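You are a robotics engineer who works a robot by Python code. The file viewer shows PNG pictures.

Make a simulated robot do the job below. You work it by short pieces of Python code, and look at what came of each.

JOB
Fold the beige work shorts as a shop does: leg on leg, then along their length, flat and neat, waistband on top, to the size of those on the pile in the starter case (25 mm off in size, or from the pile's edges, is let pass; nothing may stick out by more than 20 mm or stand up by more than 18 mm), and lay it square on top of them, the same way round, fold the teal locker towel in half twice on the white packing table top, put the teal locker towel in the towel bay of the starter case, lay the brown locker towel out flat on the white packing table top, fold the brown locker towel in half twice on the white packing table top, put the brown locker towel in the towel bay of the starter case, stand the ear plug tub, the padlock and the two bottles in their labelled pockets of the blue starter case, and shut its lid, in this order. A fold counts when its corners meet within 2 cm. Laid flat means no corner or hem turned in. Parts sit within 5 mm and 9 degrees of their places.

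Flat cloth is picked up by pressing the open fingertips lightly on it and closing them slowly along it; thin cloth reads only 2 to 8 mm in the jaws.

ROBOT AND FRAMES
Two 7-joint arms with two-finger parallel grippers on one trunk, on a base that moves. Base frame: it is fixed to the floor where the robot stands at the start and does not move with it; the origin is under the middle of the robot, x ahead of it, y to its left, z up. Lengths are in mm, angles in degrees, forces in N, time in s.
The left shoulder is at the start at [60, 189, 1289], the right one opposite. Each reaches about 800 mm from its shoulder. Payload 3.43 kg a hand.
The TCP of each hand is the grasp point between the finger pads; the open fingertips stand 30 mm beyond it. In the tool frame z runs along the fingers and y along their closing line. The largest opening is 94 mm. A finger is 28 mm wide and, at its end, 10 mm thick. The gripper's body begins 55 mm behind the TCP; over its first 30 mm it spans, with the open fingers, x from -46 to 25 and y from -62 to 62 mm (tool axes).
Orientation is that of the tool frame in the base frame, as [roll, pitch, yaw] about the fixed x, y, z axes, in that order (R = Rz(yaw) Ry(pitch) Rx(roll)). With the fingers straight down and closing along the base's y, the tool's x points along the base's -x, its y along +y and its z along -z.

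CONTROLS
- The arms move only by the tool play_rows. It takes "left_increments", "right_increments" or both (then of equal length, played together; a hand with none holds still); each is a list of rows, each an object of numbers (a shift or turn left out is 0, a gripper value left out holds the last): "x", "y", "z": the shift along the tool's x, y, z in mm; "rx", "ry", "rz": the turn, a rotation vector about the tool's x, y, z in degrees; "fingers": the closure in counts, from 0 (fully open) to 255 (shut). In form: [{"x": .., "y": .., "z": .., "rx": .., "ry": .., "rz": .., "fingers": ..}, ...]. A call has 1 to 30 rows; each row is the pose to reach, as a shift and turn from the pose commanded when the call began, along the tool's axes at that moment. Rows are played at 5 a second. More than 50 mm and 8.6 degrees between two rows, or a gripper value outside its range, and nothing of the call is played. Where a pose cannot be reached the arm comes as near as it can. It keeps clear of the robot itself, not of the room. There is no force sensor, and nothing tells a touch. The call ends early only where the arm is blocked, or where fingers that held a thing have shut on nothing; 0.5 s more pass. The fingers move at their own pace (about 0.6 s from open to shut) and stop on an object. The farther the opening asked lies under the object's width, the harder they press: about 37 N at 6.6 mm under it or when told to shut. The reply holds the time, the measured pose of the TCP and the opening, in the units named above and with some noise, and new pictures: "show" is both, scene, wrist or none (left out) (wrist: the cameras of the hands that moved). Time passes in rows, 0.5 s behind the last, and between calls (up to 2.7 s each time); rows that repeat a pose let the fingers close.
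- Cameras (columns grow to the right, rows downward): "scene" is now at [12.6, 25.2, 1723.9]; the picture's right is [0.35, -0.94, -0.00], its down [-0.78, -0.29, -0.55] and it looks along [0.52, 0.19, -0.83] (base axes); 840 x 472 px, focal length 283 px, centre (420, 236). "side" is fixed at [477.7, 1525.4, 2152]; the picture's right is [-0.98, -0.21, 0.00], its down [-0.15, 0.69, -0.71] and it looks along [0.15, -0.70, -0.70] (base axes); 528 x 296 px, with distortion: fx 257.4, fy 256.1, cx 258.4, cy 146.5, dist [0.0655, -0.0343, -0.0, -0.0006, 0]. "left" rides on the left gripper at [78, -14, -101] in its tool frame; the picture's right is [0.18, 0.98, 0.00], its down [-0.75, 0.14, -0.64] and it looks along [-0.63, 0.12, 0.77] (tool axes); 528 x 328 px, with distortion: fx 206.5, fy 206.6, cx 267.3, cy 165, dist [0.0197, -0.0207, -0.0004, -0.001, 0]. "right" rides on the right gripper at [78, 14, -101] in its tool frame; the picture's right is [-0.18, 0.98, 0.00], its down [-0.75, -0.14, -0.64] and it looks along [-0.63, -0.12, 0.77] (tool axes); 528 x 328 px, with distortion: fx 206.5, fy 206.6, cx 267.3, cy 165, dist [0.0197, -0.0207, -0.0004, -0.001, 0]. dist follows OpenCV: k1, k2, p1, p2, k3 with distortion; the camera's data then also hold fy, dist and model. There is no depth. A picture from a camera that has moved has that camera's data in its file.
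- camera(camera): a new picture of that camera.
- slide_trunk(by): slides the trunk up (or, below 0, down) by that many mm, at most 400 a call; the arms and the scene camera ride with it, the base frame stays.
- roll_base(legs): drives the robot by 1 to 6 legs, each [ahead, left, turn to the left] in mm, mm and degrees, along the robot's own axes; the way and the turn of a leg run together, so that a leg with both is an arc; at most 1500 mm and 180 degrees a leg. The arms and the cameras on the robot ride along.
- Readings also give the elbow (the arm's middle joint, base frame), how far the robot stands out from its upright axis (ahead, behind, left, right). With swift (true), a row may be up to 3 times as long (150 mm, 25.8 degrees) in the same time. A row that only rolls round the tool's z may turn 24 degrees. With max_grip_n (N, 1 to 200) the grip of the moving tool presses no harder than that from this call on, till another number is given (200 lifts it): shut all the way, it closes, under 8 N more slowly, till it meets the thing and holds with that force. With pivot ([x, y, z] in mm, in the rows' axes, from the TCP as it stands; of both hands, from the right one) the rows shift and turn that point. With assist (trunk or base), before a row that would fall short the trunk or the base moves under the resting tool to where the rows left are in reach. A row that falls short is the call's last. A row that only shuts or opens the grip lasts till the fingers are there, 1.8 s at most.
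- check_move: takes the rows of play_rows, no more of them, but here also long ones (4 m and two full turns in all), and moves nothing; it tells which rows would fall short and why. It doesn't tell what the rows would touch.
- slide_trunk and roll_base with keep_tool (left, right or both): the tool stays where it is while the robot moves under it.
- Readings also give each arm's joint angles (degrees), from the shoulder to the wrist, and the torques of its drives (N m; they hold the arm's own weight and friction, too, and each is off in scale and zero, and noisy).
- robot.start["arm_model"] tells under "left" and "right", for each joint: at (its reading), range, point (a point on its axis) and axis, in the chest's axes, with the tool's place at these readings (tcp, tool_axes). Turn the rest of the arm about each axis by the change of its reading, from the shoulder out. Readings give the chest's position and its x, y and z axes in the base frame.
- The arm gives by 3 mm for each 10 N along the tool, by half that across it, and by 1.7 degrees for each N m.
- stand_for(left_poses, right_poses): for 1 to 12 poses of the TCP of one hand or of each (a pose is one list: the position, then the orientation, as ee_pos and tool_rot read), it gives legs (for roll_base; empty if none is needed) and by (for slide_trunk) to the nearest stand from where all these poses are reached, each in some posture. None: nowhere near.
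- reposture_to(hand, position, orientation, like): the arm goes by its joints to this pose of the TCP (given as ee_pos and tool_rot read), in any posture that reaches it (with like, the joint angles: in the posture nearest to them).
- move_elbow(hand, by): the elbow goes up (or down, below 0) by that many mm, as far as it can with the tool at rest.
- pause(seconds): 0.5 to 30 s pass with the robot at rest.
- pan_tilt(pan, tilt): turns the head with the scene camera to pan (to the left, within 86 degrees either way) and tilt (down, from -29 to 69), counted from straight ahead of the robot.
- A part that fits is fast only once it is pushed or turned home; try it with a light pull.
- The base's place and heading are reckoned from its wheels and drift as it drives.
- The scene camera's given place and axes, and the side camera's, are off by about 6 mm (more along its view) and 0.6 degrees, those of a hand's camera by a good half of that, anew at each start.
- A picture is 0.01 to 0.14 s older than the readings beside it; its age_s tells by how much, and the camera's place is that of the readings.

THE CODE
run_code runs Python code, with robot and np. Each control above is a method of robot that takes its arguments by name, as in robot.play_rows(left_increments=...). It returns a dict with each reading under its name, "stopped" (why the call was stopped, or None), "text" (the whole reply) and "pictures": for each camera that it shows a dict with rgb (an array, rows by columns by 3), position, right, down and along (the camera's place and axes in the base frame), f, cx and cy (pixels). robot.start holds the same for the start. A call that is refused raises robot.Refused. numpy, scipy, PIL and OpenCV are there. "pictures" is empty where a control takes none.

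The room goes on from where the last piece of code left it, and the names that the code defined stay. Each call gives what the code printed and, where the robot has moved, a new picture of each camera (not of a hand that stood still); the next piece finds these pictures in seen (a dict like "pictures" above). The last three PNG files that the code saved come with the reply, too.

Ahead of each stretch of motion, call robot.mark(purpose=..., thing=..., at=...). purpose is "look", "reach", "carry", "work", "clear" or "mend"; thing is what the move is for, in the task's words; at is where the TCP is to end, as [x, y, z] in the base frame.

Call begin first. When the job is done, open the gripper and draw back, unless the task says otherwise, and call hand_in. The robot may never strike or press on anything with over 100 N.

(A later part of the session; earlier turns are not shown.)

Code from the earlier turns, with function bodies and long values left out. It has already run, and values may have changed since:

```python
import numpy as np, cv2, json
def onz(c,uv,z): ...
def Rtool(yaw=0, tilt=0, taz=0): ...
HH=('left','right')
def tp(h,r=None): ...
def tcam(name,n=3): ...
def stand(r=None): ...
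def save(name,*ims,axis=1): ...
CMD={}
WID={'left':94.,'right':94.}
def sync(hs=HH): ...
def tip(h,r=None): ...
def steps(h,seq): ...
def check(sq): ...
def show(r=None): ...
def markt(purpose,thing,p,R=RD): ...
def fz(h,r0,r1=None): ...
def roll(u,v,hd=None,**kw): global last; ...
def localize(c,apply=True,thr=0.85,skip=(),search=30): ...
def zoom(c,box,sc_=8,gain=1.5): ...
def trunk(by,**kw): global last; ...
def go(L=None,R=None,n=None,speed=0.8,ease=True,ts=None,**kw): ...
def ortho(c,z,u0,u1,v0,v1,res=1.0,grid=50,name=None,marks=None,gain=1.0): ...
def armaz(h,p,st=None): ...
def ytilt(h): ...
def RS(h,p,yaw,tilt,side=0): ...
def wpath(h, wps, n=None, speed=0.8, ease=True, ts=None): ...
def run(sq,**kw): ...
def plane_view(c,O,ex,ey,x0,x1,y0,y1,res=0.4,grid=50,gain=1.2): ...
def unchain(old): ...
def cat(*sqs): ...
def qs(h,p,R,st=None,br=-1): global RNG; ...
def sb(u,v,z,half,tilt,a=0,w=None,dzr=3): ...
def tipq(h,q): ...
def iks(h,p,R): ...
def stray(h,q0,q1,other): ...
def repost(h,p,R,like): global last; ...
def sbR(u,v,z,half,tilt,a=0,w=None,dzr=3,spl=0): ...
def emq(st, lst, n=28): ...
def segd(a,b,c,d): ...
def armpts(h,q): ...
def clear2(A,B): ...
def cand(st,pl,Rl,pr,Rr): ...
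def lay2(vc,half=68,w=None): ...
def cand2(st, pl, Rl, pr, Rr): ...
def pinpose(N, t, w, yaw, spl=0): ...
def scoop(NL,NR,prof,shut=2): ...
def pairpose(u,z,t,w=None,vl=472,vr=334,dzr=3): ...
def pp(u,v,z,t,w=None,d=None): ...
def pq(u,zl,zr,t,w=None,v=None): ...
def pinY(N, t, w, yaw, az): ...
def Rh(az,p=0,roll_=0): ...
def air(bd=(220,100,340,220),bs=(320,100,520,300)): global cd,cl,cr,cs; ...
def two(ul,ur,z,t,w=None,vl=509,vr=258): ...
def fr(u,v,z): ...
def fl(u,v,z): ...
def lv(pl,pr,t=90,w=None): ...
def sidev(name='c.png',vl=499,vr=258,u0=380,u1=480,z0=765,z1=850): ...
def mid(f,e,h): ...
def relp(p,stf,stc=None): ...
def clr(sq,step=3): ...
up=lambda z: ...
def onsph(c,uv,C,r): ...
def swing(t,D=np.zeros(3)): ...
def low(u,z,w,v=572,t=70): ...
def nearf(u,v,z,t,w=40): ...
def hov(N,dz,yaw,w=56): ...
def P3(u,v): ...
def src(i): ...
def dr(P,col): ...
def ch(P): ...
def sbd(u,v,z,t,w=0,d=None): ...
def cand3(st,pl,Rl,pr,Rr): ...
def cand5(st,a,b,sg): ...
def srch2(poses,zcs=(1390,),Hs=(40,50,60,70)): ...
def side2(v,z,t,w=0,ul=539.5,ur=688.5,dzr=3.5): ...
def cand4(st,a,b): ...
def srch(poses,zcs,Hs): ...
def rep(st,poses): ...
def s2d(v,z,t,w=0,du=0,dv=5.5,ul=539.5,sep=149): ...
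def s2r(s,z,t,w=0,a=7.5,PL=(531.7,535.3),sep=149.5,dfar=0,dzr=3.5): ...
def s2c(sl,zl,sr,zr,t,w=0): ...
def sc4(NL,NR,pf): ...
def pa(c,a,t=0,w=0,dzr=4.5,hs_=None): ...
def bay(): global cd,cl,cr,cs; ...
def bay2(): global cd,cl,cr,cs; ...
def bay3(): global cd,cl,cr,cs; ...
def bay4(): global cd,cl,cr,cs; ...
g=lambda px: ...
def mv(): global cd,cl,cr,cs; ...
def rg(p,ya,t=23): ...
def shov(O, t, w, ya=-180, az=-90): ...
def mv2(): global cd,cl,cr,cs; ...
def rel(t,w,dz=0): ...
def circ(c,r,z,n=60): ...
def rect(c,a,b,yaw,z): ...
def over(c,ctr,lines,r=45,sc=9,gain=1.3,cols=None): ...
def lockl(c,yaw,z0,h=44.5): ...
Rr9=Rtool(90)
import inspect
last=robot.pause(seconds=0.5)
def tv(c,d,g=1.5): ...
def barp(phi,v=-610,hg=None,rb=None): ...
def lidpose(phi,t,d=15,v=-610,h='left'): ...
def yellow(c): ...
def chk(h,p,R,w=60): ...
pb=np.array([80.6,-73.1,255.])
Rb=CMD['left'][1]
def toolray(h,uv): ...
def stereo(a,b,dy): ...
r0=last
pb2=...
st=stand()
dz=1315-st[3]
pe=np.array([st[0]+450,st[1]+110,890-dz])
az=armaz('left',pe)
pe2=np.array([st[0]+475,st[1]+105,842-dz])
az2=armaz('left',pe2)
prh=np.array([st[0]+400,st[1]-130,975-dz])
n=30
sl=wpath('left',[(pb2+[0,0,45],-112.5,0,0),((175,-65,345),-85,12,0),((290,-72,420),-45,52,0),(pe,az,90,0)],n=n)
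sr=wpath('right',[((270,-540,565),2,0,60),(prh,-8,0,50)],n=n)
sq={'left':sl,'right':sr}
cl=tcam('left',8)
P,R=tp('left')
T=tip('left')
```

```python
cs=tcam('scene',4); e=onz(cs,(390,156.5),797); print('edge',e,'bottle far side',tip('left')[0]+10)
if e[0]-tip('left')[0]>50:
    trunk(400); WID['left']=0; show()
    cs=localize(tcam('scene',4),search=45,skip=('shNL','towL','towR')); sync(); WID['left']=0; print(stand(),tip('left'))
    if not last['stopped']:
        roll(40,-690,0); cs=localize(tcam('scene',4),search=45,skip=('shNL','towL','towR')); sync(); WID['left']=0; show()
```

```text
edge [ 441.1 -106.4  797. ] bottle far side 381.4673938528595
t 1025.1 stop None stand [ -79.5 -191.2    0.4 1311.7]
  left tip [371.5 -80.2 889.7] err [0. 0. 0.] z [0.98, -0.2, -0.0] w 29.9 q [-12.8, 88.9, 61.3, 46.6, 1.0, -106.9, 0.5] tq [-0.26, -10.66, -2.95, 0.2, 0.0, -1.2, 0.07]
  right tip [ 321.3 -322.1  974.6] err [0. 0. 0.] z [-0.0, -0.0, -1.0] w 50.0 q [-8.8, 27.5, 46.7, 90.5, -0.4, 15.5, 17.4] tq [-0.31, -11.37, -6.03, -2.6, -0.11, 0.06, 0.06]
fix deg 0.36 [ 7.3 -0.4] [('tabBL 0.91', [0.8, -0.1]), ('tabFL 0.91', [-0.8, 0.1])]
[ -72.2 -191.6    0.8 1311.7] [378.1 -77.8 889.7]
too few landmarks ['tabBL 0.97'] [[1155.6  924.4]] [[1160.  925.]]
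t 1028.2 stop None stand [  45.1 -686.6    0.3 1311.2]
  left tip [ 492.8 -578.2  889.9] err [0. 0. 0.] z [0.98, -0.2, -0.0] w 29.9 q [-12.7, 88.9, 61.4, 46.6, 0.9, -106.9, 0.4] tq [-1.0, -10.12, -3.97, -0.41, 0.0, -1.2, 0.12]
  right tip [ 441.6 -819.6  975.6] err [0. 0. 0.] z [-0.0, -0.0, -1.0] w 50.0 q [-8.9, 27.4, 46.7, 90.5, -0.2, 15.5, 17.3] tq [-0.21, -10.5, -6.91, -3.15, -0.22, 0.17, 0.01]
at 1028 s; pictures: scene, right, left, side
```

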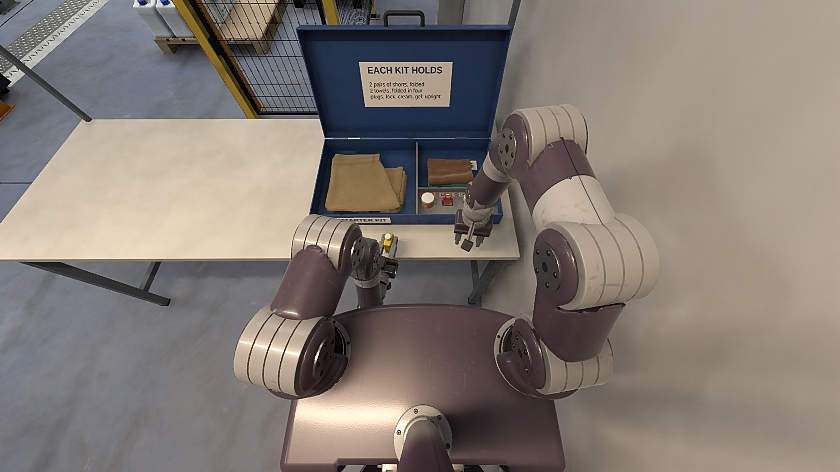

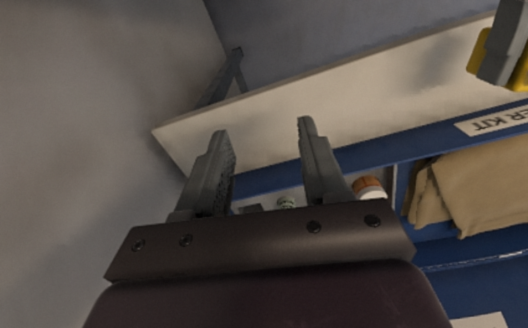

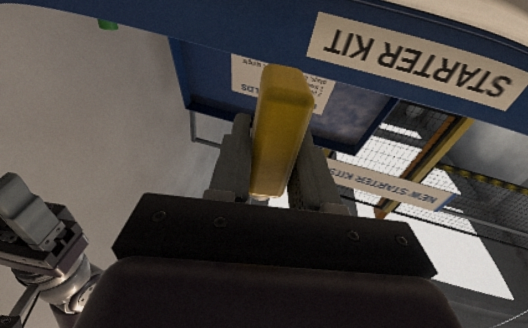

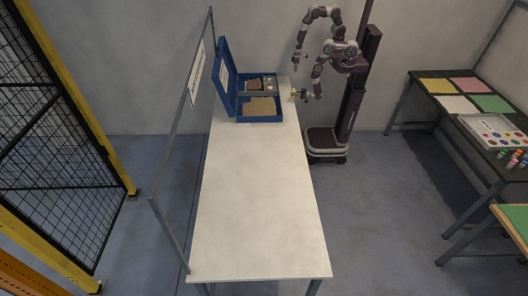

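```python
e=[onz(cs,(x,258.5),797) for x in(250,430)]; cr=tcam('right',6); print('edge',e,onz(cr,(400,54),797))
save('a.png',ortho(cs,797,400,640,-760,-440,0.4,20,gain=1.2))
Rs_=CMD['left'][1]; ps=np.array([513,-582.3,849.]); markt('mend','gel bottle',ps-[0,0,7],Rs_)
if e[0][0]<458:
    r0=last
    sq={'left':wpath('left',[(ps+[-3,0.6,18],ytilt('left')[0],90,0),(ps,ytilt('left')[0],90,0)],n=7)}
    run(sq); r1=last; print(tip('left')-CMD['left'][0],last['left_joint torques'])
    Rs_=CMD['left'][1]
    for z in(846,843.5,841,838.5):
        run({'left':[(np.r_[ps[:2],z],Rs_,0)]}); e_=tip('left')[2]-z; tq=last['left_joint torques'][5]; print(z,e_,tq)
        if tq-r1['left_joint torques'][5]>0.3: break
    show()
    cr=tcam('right',8); save('b.png',zoom(cr,(400,0,528,120),8,1.7))
```

```text
edge [array([448.7, -73.7, 797. ]), array([ 453.4, -716.9,  797. ])] [ 482.2 -646.3  797. ]
[-1.  -1.   0.4] [-0.91, -9.72, -4.41, -0.87, 0.02, -1.27, 0.07]
846 0.5948844744576718 -1.18
843.5 3.021593607947125 -0.11
t 1031.7 stop None stand [  45.1 -686.5    0.3 1311.5]
  left tip [ 512.  -583.6  846.5] err [-1.  -1.3  3. ] z [0.98, -0.2, 0.0] w 29.9 q [-12.7, 102.8, 50.8, 36.3, 0.8, -99.9, 0.3] tq [0.2, -6.91, -2.2, 0.4, -0.17, -0.11, 0.1]
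  right tip [ 441.5 -820.9  975.2] err [-0.  -1.4 -0.4] z [-0.0, -0.0, -1.0] w 50.0 q [-8.9, 27.5, 46.7, 90.4, -0.3, 15.5, 17.3] tq [-0.24, -10.87, -6.38, -2.89, -0.08, 0.11, 0.02]
at 1032 s; pictures: scene, left, side, a.png, b.png
```

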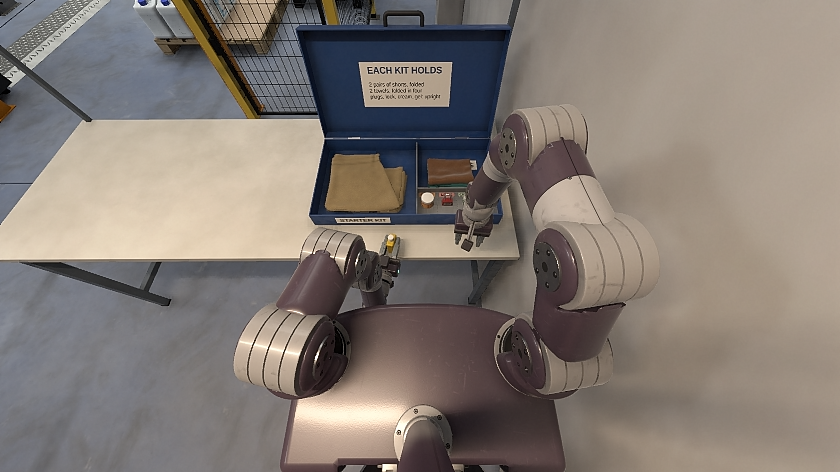

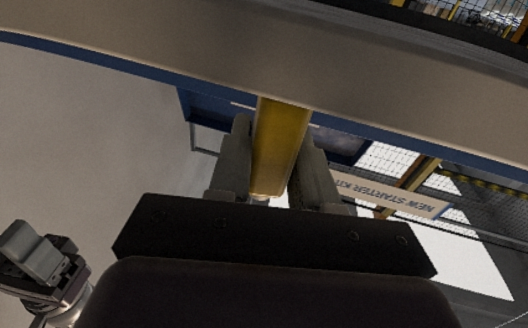

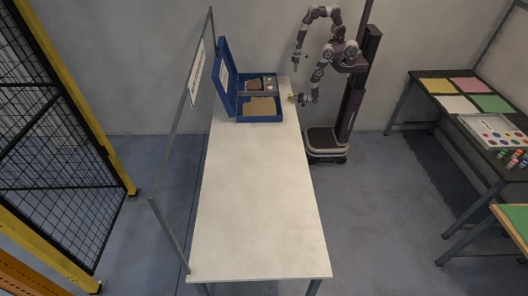

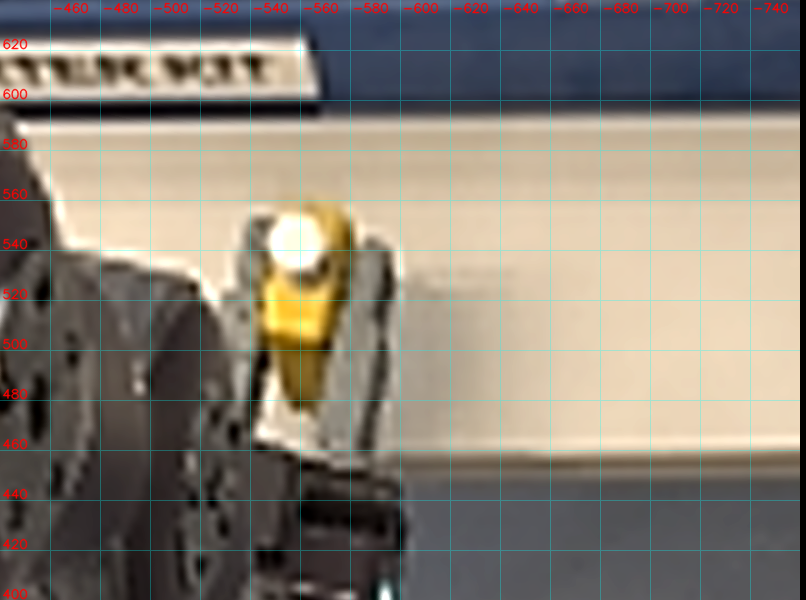

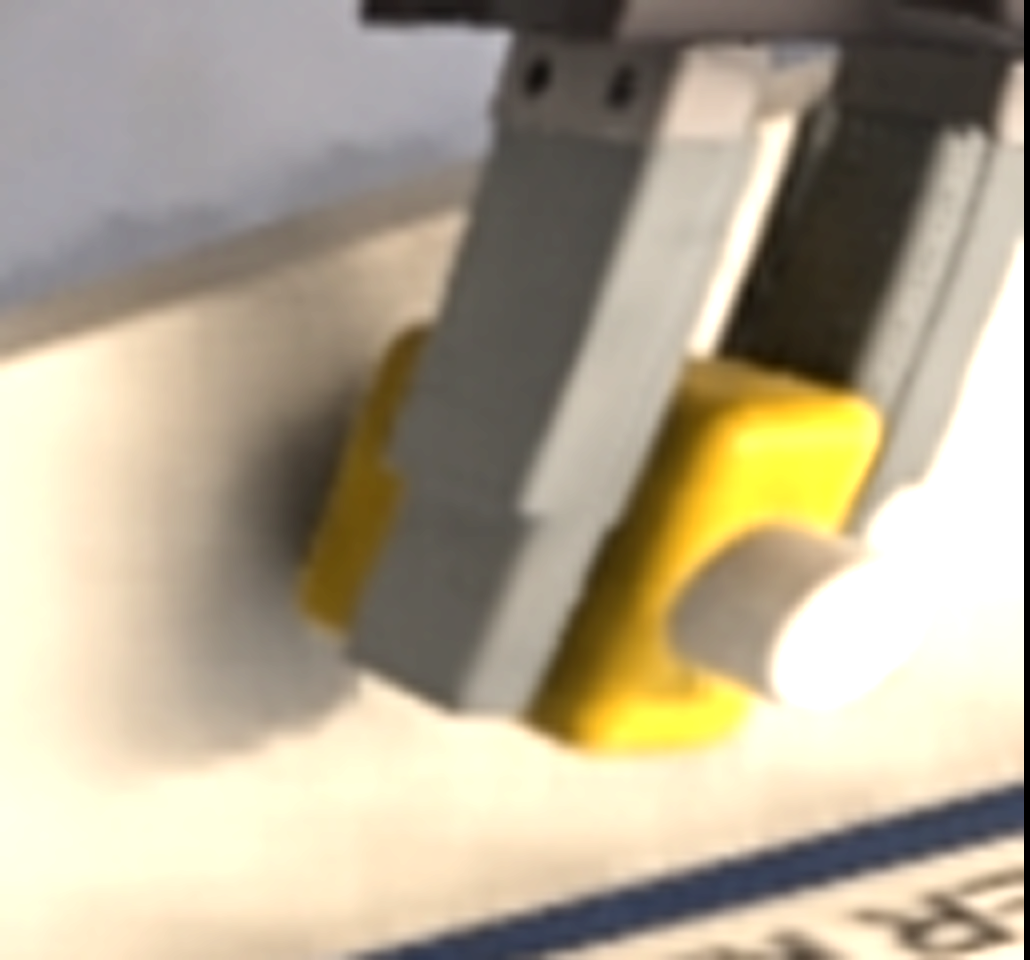

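```python
P,R=tp('left'); T=tip('left'); GB=T-R[:,2]*14.6+R[:,1]*2.7; print('bottle centre (left view)',GB)
y0=ytilt('left')[0]; p0=np.r_[ps[:2],845.8]; zt=Rs_[:,2]
n=20
sl=wpath('left',[(p0-zt*62+[0,0,6],y0,89,60),((440,-500,930),y0-25,80,56),((480,-395,1060),-75,72,50)],n=n,ts=[0.27,0.58,1])
pg=np.array([GB[0],GB[1]-8,945.])
sr=wpath('right',[((446,-815,975),-8,0,50),((470,-720,972),-10,0,50),(pg,-11.5,0,50)],n=n,ts=[0.25,0.6,1])
sq={'left':sl,'right':sr}; print([steps(h,sq[h]) for h in HH],clr(sq,2),check(sq)[:300])
```

```text
bottle centre (left view) [ 498.3 -578.   846.5]
[np.float64(1.162164581497493), np.float64(0.45210808683527076)] [(315, -104, 15), 'no ik left', 'no ik left', 'no ik left', 'no ik left', 'no ik left', (256, -104, 31), (234, -112, 35), (222, -106, 38), (210, -99, 43)] every row is in reach
at 1032 s; pictures: scene, side
```

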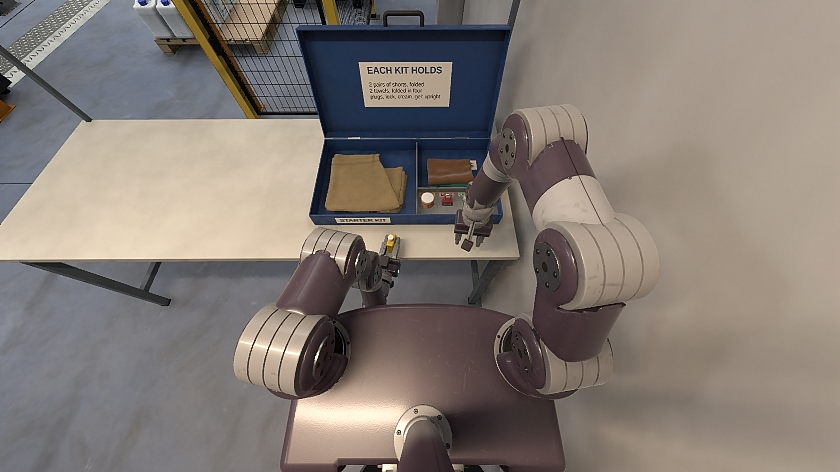

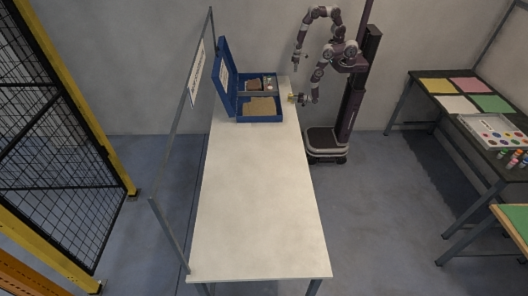

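```python
markt('clear','gel bottle',(480,-395,1060),RS('left',np.array([480,-395,1060.]),-75,60))
run({'left':[(p0,Rs_,44),(p0,Rs_,60)]})
n=22
sl=wpath('left',[(p0-zt*58+[0,0,10],y0,80,60),((446,-500,935),y0-25,66,56),((480,-395,1060),-75,60,50)],n=n,ts=[0.27,0.58,1])
sr=wpath('right',[((446,-815,975),-8,0,50),((470,-720,972),-10,0,50),(pg,-11.5,0,50)],n=n,ts=[0.25,0.6,1])
sq={'left':sl,'right':sr}; print([steps(h,sq[h]) for h in HH],clr(sq,2))
markt('reach','gel bottle',(498,-584,836),Rtool(-11.5))
run(sq); show()
cr=tcam('right',10); G6=cr; P,R=tp('right'); T=tip('right')
def tv(c,d,g=1.4): return plane_view(c,np.r_[T[:2],d],R[:,1],R[:,0],-35,35,-45,45,0.12,5,g)
save('a.png',tv(cr,799),tv(cr,865),tv(cr,890))
```

```text
[np.float64(1.0120322190349913), np.float64(0.41251837390196017)] [(311, -103, 15), (288, -113, 15), 'no ik left', 'no ik left', 'no ik left', (267, -94, 24), (246, -100, 28), (242, -97, 31), (228, -89, 36), (215, -83, 39), (205, -78, 43)]
Traceback (most recent call last):
  File "code483", line 8, in <module>
    run(sq); show()
    ~~~^^^^
  File "code94", line 30, in run
    if not play(sq,**kw): raise NotMoved('stopped: '+str(last['stopped']))
           ~~~~^^^^^^^^^
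  File "code15", line 48, in play
    last=robot.play_rows(**{h+'_increments':rows_of(h,x) for h,x in part.items()},**kw)
Refused: row 11 steps farther than a row can; nothing moved
at 1032 s; pictures: scene, left, side
```

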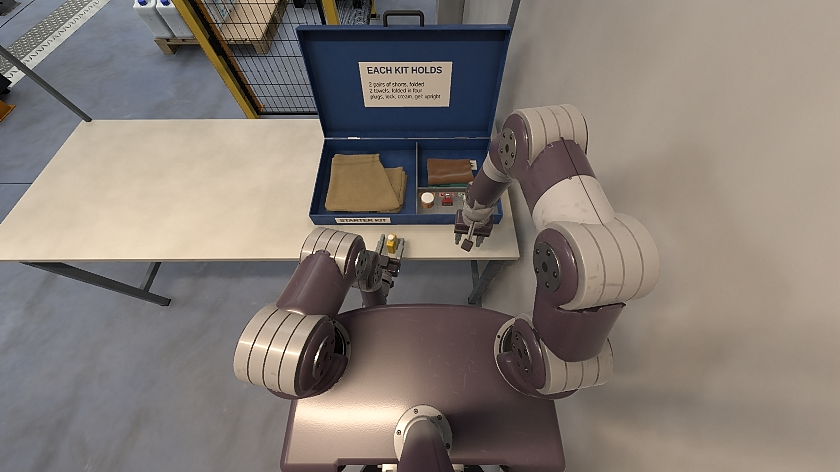

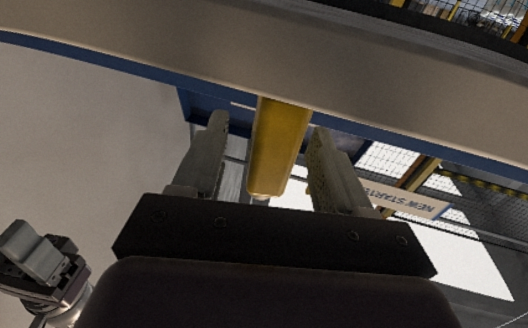

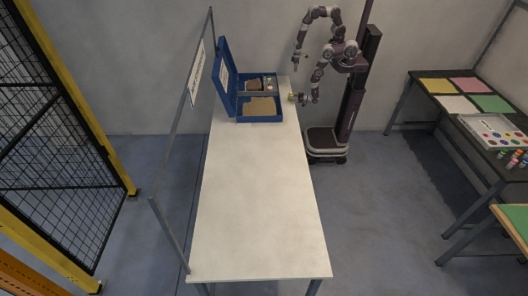

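```python
n=25
sl=wpath('left',[(p0-zt*58+[0,0,10],y0,80,60),((446,-500,935),y0-25,66,56),((480,-395,1060),-75,60,50)],n=n,ts=[0.25,0.58,1])
sr=wpath('right',[((446,-815,975),-8,0,50),((470,-720,972),-10,0,50),(pg,-11.5,0,50)],n=n,ts=[0.25,0.6,1])
sq={'left':sl,'right':sr}; print([steps(h,sq[h]) for h in HH])
run(sq); show()
cr=tcam('right',10); G6=cr; P,R=tp('right'); T=tip('right')
def tv(c,d,g=1.4): return plane_view(c,np.r_[T[:2],d],R[:,1],R[:,0],-35,35,-45,45,0.12,5,g)
save('a.png',tv(cr,799),tv(cr,865),tv(cr,890))
```

```text
[np.float64(0.8262224699729591), np.float64(0.3678163440988041)]
t 1038.5 stop None stand [  45.1 -686.5    0.3 1311.4]
  left tip [ 479.5 -396.8 1060.4] err [-0.5 -1.8  0.4] z [0.83, 0.23, -0.5] w 50.7 q [14.0, 20.4, 61.0, 112.9, 0.8, -74.4, -89.9] tq [-0.94, -7.85, -8.14, 0.24, 0.09, -0.92, 0.05]
  right tip [ 498.5 -586.6  944.3] err [ 0.2 -0.6 -0.7] z [0.0, 0.0, -1.0] w 50.0 q [-35.9, 57.2, 28.3, 57.5, 0.1, 36.8, 47.5] tq [-0.77, -15.91, -7.92, -4.22, -0.12, 0.12, -0.08]
at 1038 s; pictures: scene, right, left, side, a.png
```

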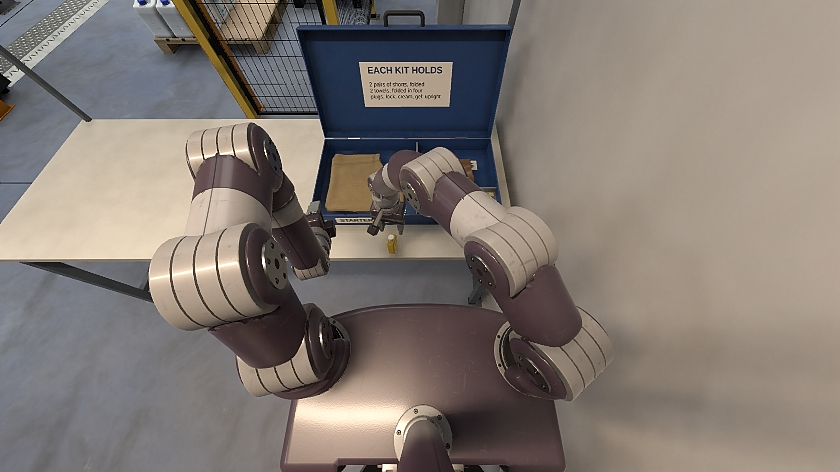

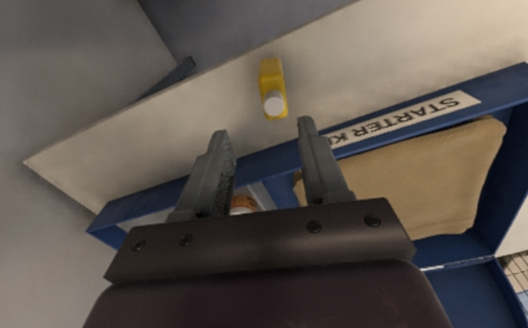

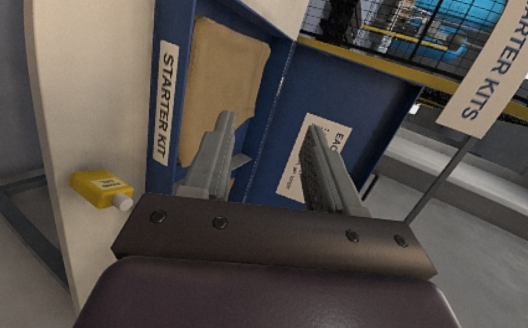

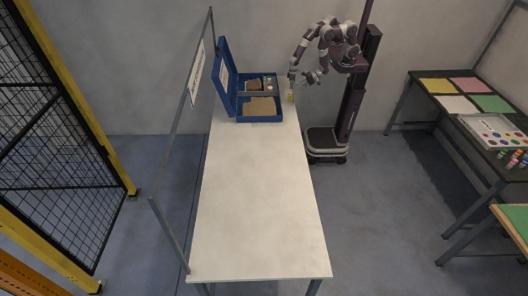

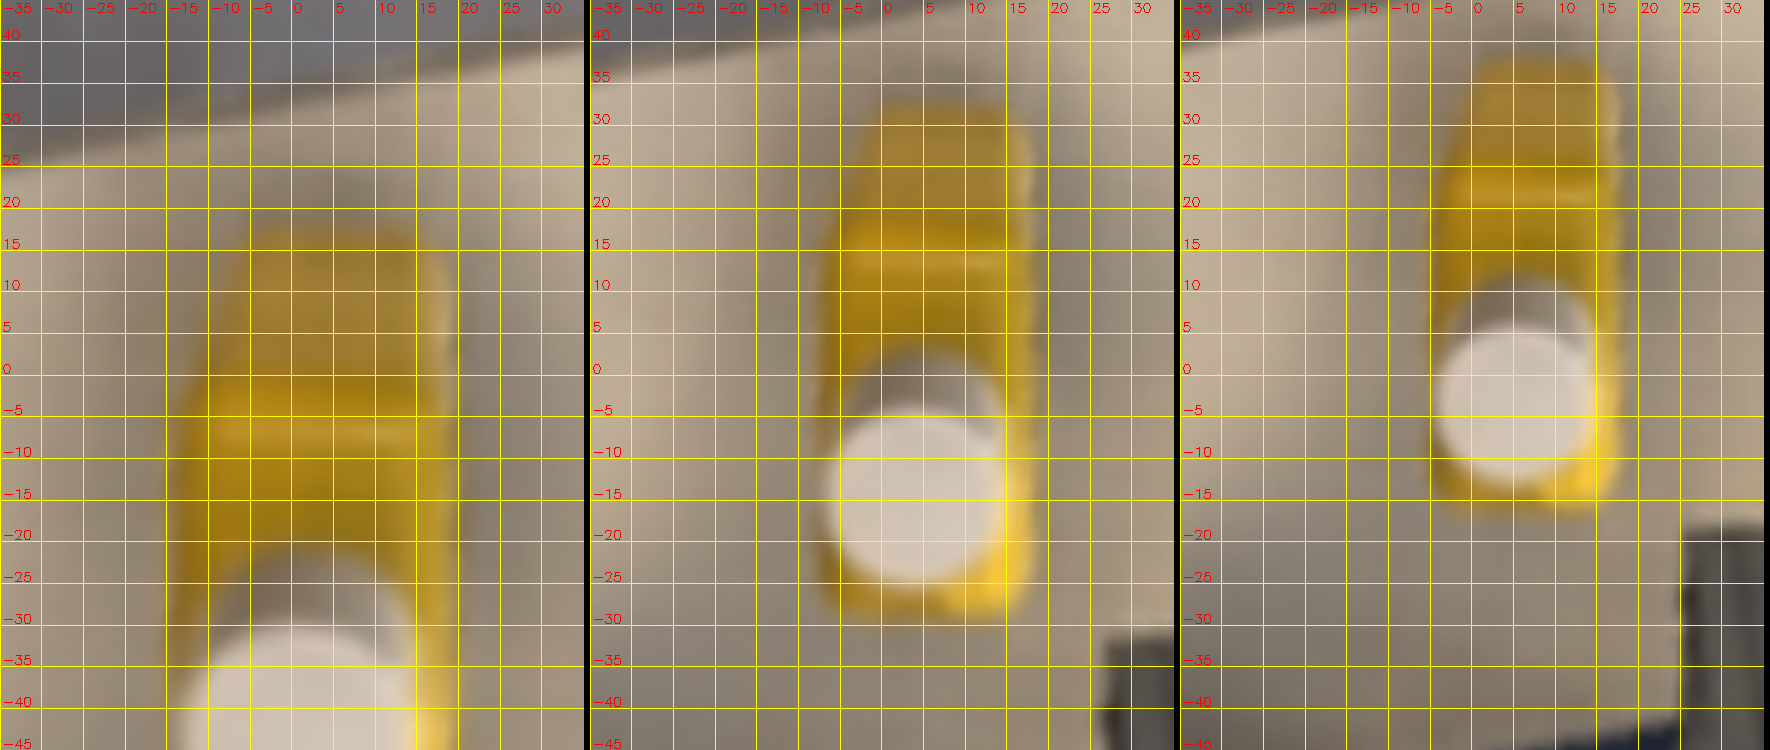

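```python
pg=T+R[:,1]*8+R[:,0]*(-5.7); pg[2]=834.5; pg[:2]+=CMD['right'][0][:2]-T[:2]; print(pg)
Rg=Rtool(-11.5); markt('reach','gel bottle',pg,Rg); r0=last
go(None,[(pg+[0,0,68],Rg,46),(pg,Rg,46)],n=9); show(); print(fz('right',r0))
cr=tcam('right',8); G7=cr; P,R=tp('right'); T=tip('right')
save('a.png',tv(cr,799),tv(cr,865),zoom(cr,(190,50,350,225),4,1.5))
```

```text
[ 505.4 -579.3  834.5]
t 1041.3 stop None stand [  45.1 -686.5    0.3 1311.4]
  left tip [ 479.5 -396.7 1060.4] err [-0.5 -1.7  0.4] z [0.83, 0.23, -0.5] w 50.7 q [14.1, 20.4, 61.0, 112.9, 0.8, -74.4, -89.9] tq [-0.42, -8.49, -7.98, 0.0, 0.04, -0.9, 0.02]
  right tip [ 505.8 -580.4  833.9] err [ 0.4 -1.1 -0.6] z [0.0, 0.0, -1.0] w 46.9 q [-36.0, 81.9, 21.0, 40.0, 0.1, 36.9, 47.6] tq [-0.47, -16.85, -7.4, -4.42, -0.06, 0.01, -0.05]
(np.float64(-0.8248844102096884), [0.3, -0.94, 0.52, -0.2, 0.06, -0.11, 0.03])
at 1041 s; pictures: scene, right, side, a.png
```

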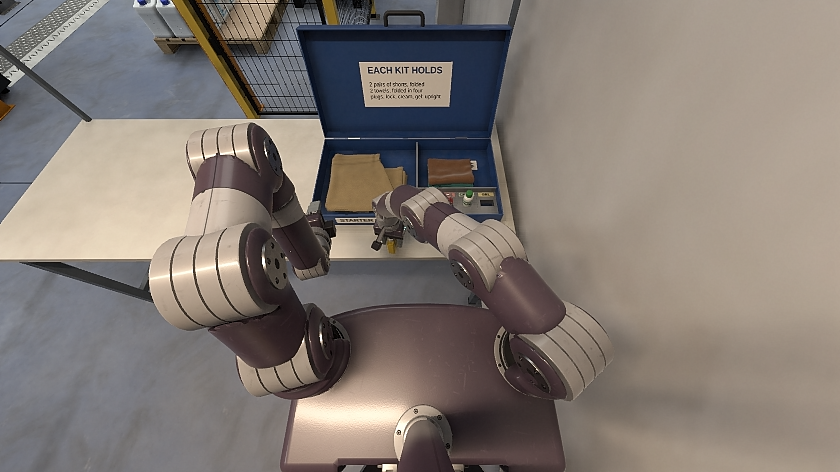

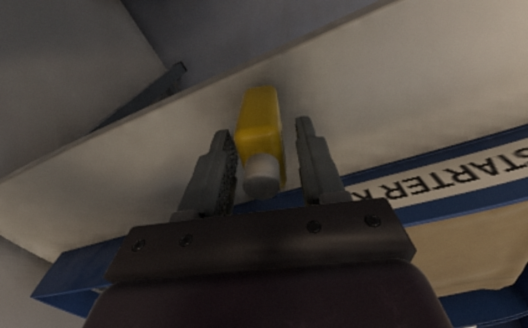

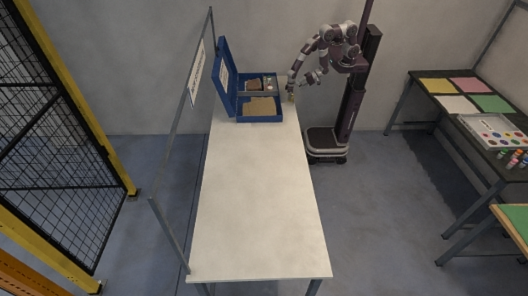

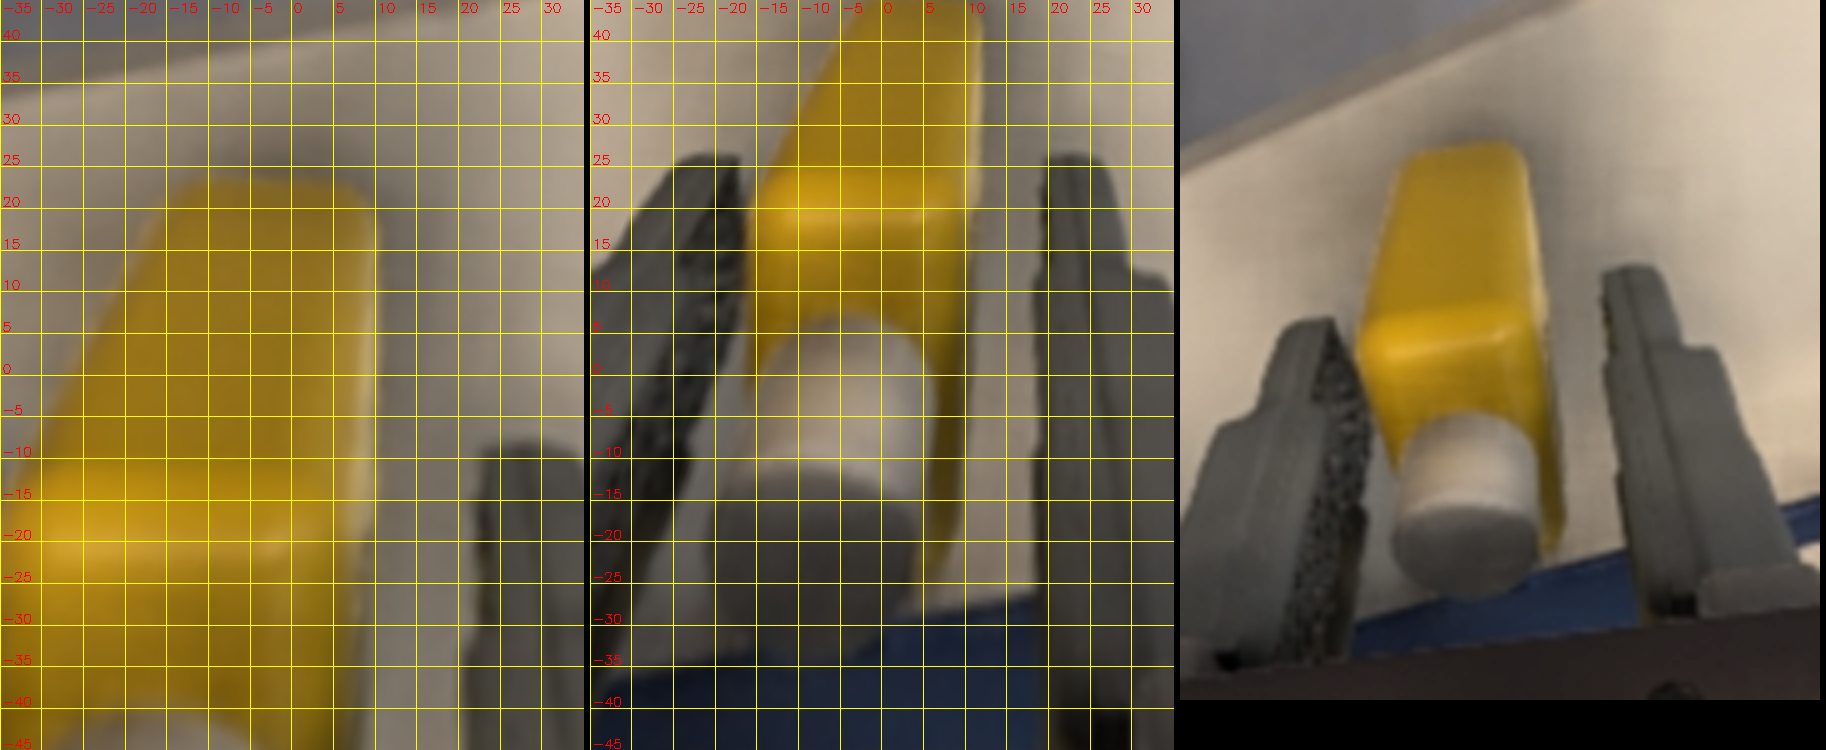

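```python
run({'right':[(pg,Rg,36),(pg,Rg,0),(pg,Rg,0),(pg,Rg,0)]},max_grip_n=30); show(); print(fz('right',r0))
cr=tcam('right',10); G8=cr; P,R=tp('right'); T=tip('right'); TG8=T.copy()
save('a.png',tv(cr,799),tv(cr,865),zoom(cr,(190,50,350,225),4,1.5))
stG=(282,-690,0,1311); hd=stand()[2]; pr=relp([670,-916,962],stG); print(pr)
sr=wpath('right',[(pg+[0,0,70],-11.5,0,0),((490,-700,950),28,0,0),(pr,90+hd,0,0)],speed=0.8)
print(len(sr),check({'right':sr})[:200])
```

```text
t 1042.7 stop None stand [  45.1 -686.5    0.3 1311.4]
  left tip [ 479.5 -396.6 1060.4] err [-0.5 -1.6  0.4] z [0.83, 0.23, -0.5] w 50.7 q [14.1, 20.4, 61.0, 112.9, 0.8, -74.4, -89.9] tq [-0.87, -8.62, -8.23, 0.19, 0.04, -0.94, 0.02]
  right tip [ 505.9 -580.5  833.8] err [ 0.4 -1.2 -0.7] z [-0.0, -0.0, -1.0] w 29.9 q [-36.0, 82.1, 20.8, 39.8, 0.0, 37.3, 47.7] tq [-0.68, -16.43, -7.62, -4.07, -0.11, 0.07, 0.11]
(np.float64(-0.320210899850457), [0.09, -0.52, 0.3, 0.15, 0.01, -0.05, 0.19])
[ 434.3 -910.4  962. ]
27 every row is in reach
at 1043 s; pictures: scene, right, side, a.png
```

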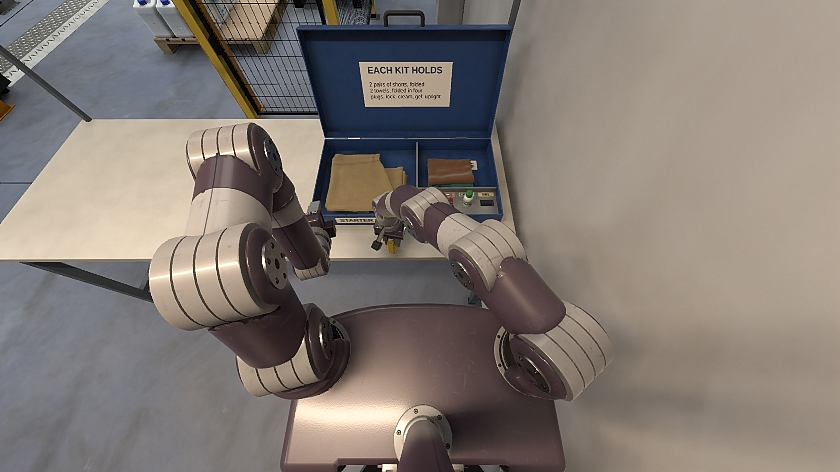

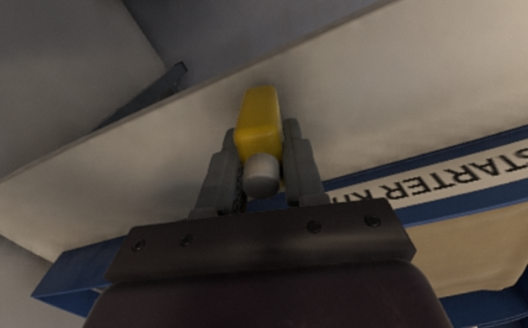

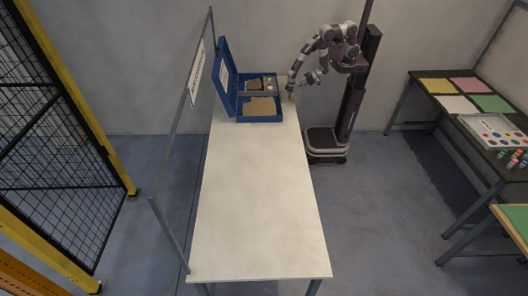

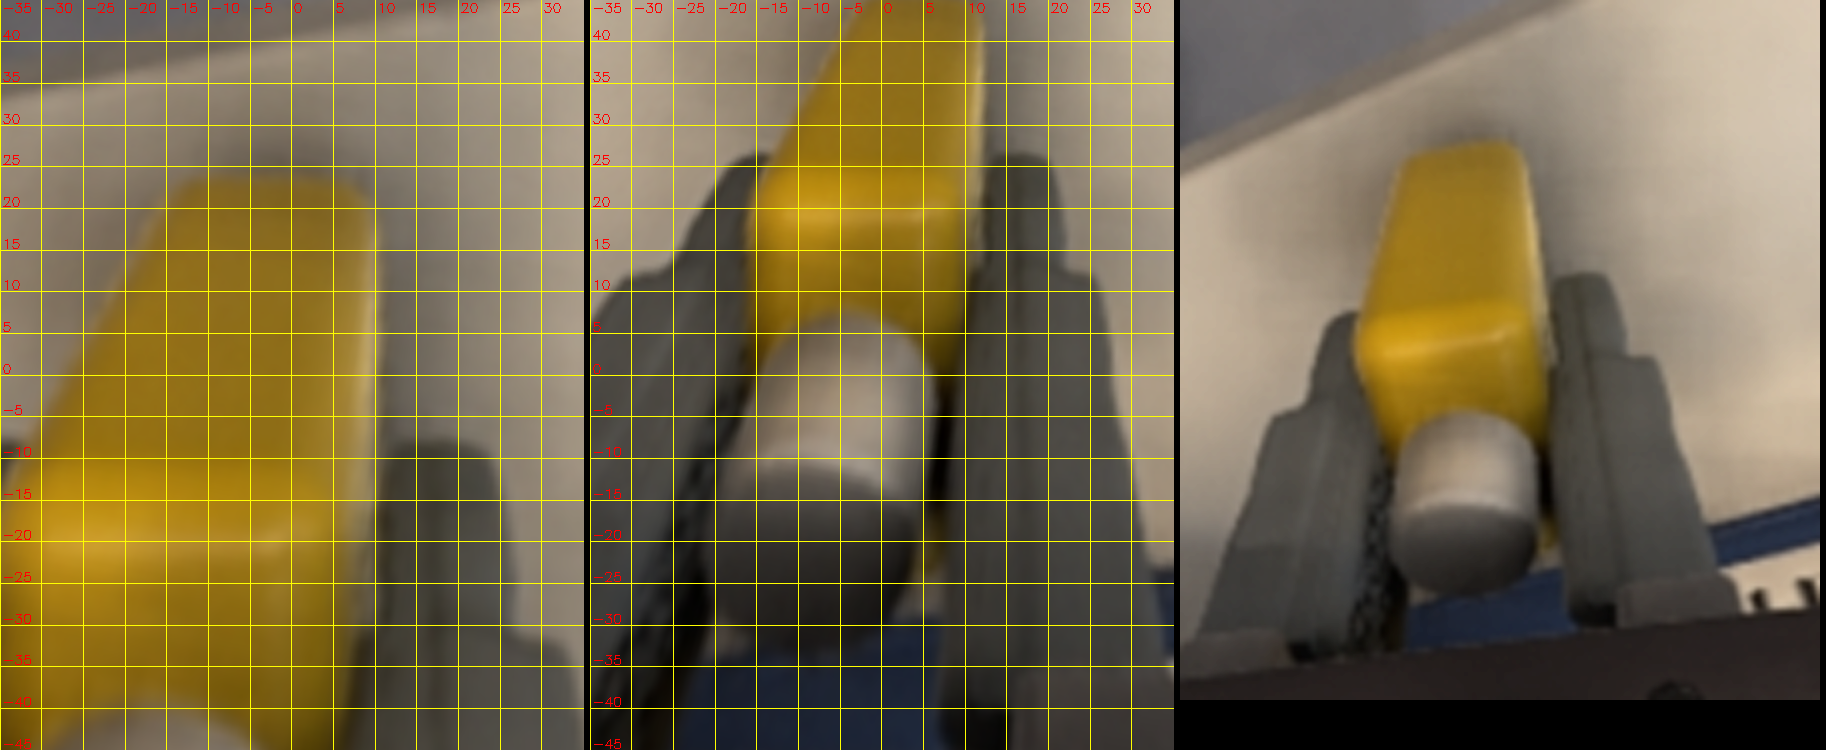

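```python
GELoff=np.array([0,-3.1,34.8]); markt('carry','gel bottle',(672,-924,840),Rr9)
sr=wpath('right',[(pg+[0,0,62],-9,0,0),((492,-700,948),30,0,0),(pr,90+hd,0,0)],n=22); print(steps('right',sr))
run({'right':sr}); show()
cr=tcam('right',8); G9=cr
save('a.png',zoom(G8,(190,50,350,225),4,1.5),zoom(cr,(190,50,350,225),4,1.5))
```

```text
0.8647945019072234
t 1048.2 stop None stand [  45.1 -686.5    0.3 1311.3]
  left tip [ 479.6 -397.8 1060.8] err [-0.4 -2.8  0.8] z [0.83, 0.23, -0.5] w 50.7 q [14.1, 20.4, 61.0, 112.9, 0.8, -74.3, -89.9] tq [-0.66, -8.65, -8.57, 0.0, 0.11, -0.91, 0.05]
  right tip [ 434.2 -911.3  960.9] err [-0.1 -0.8 -1.1] z [-0.0, 0.0, -1.0] w 29.9 q [6.7, 28.8, 47.7, 91.2, 0.3, 12.2, -96.8] tq [-0.88, -11.4, -6.12, -2.73, -0.06, 0.06, -0.02]
at 1048 s; pictures: scene, right, side, a.png
```

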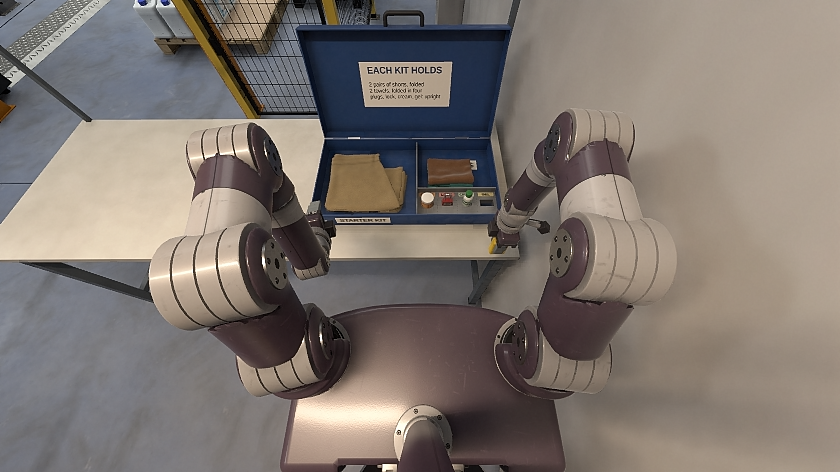

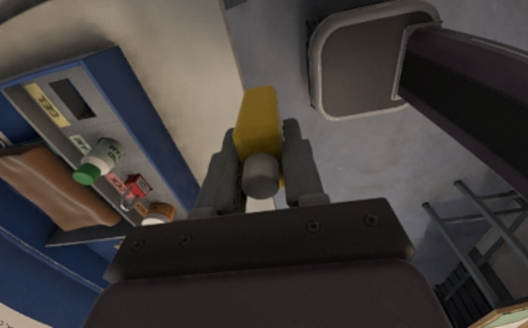

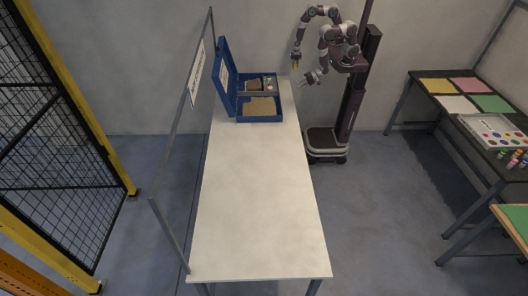

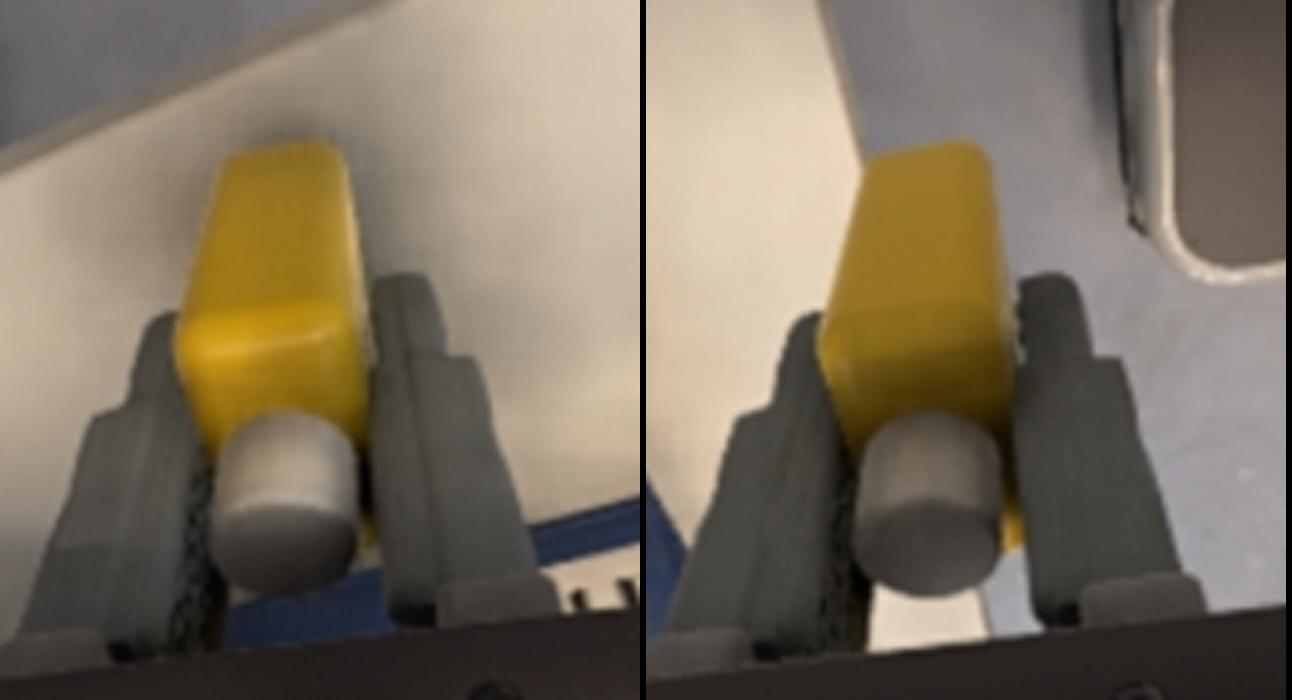

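```python
S_A=tcam('scene',10); L_A=tcam('left',8)
roll(*stG[:3]); cs=localize(tcam('scene',4),search=45,skip=('shNL','towL','towR')); sync(); WID['right']=0; show()
cr=tcam('right',12); G10=cr
gb=tip('right')+tp('right')[1]@GELoff; print(gb,cr['position'])
save('a.png',ortho(cr,831,630,720,-970,-880,0.1,10,gain=1.8),zoom(cr,(180,10,360,225),4,1.7))
```

```text
too few landmarks ['tabBL 0.91'] [[1155.7  924.4]] [[1160.  925.]]
t 1050.7 stop None stand [ 286.  -690.8   -0.4 1311.3]
  left tip [ 723.3 -404.5 1060.7] err [0. 0. 0.] z [0.84, 0.22, -0.5] w 50.7 q [14.1, 20.4, 61.0, 113.0, 0.8, -74.4, -89.9] tq [-0.08, -8.81, -8.25, 0.57, 0.03, -1.02, 0.06]
  right tip [ 674.6 -917.8  961.2] err [0. 0. 0.] z [-0.0, 0.0, -1.0] w 29.9 q [6.7, 28.8, 47.7, 91.2, 0.4, 12.3, -96.9] tq [-0.55, -11.98, -6.25, -2.2, -0.11, -0.04, -0.01]
[ 677.7 -917.8  926.4] [ 658.9 -994.8 1091.5]
at 1051 s; pictures: scene, right, left, side, a.png
```

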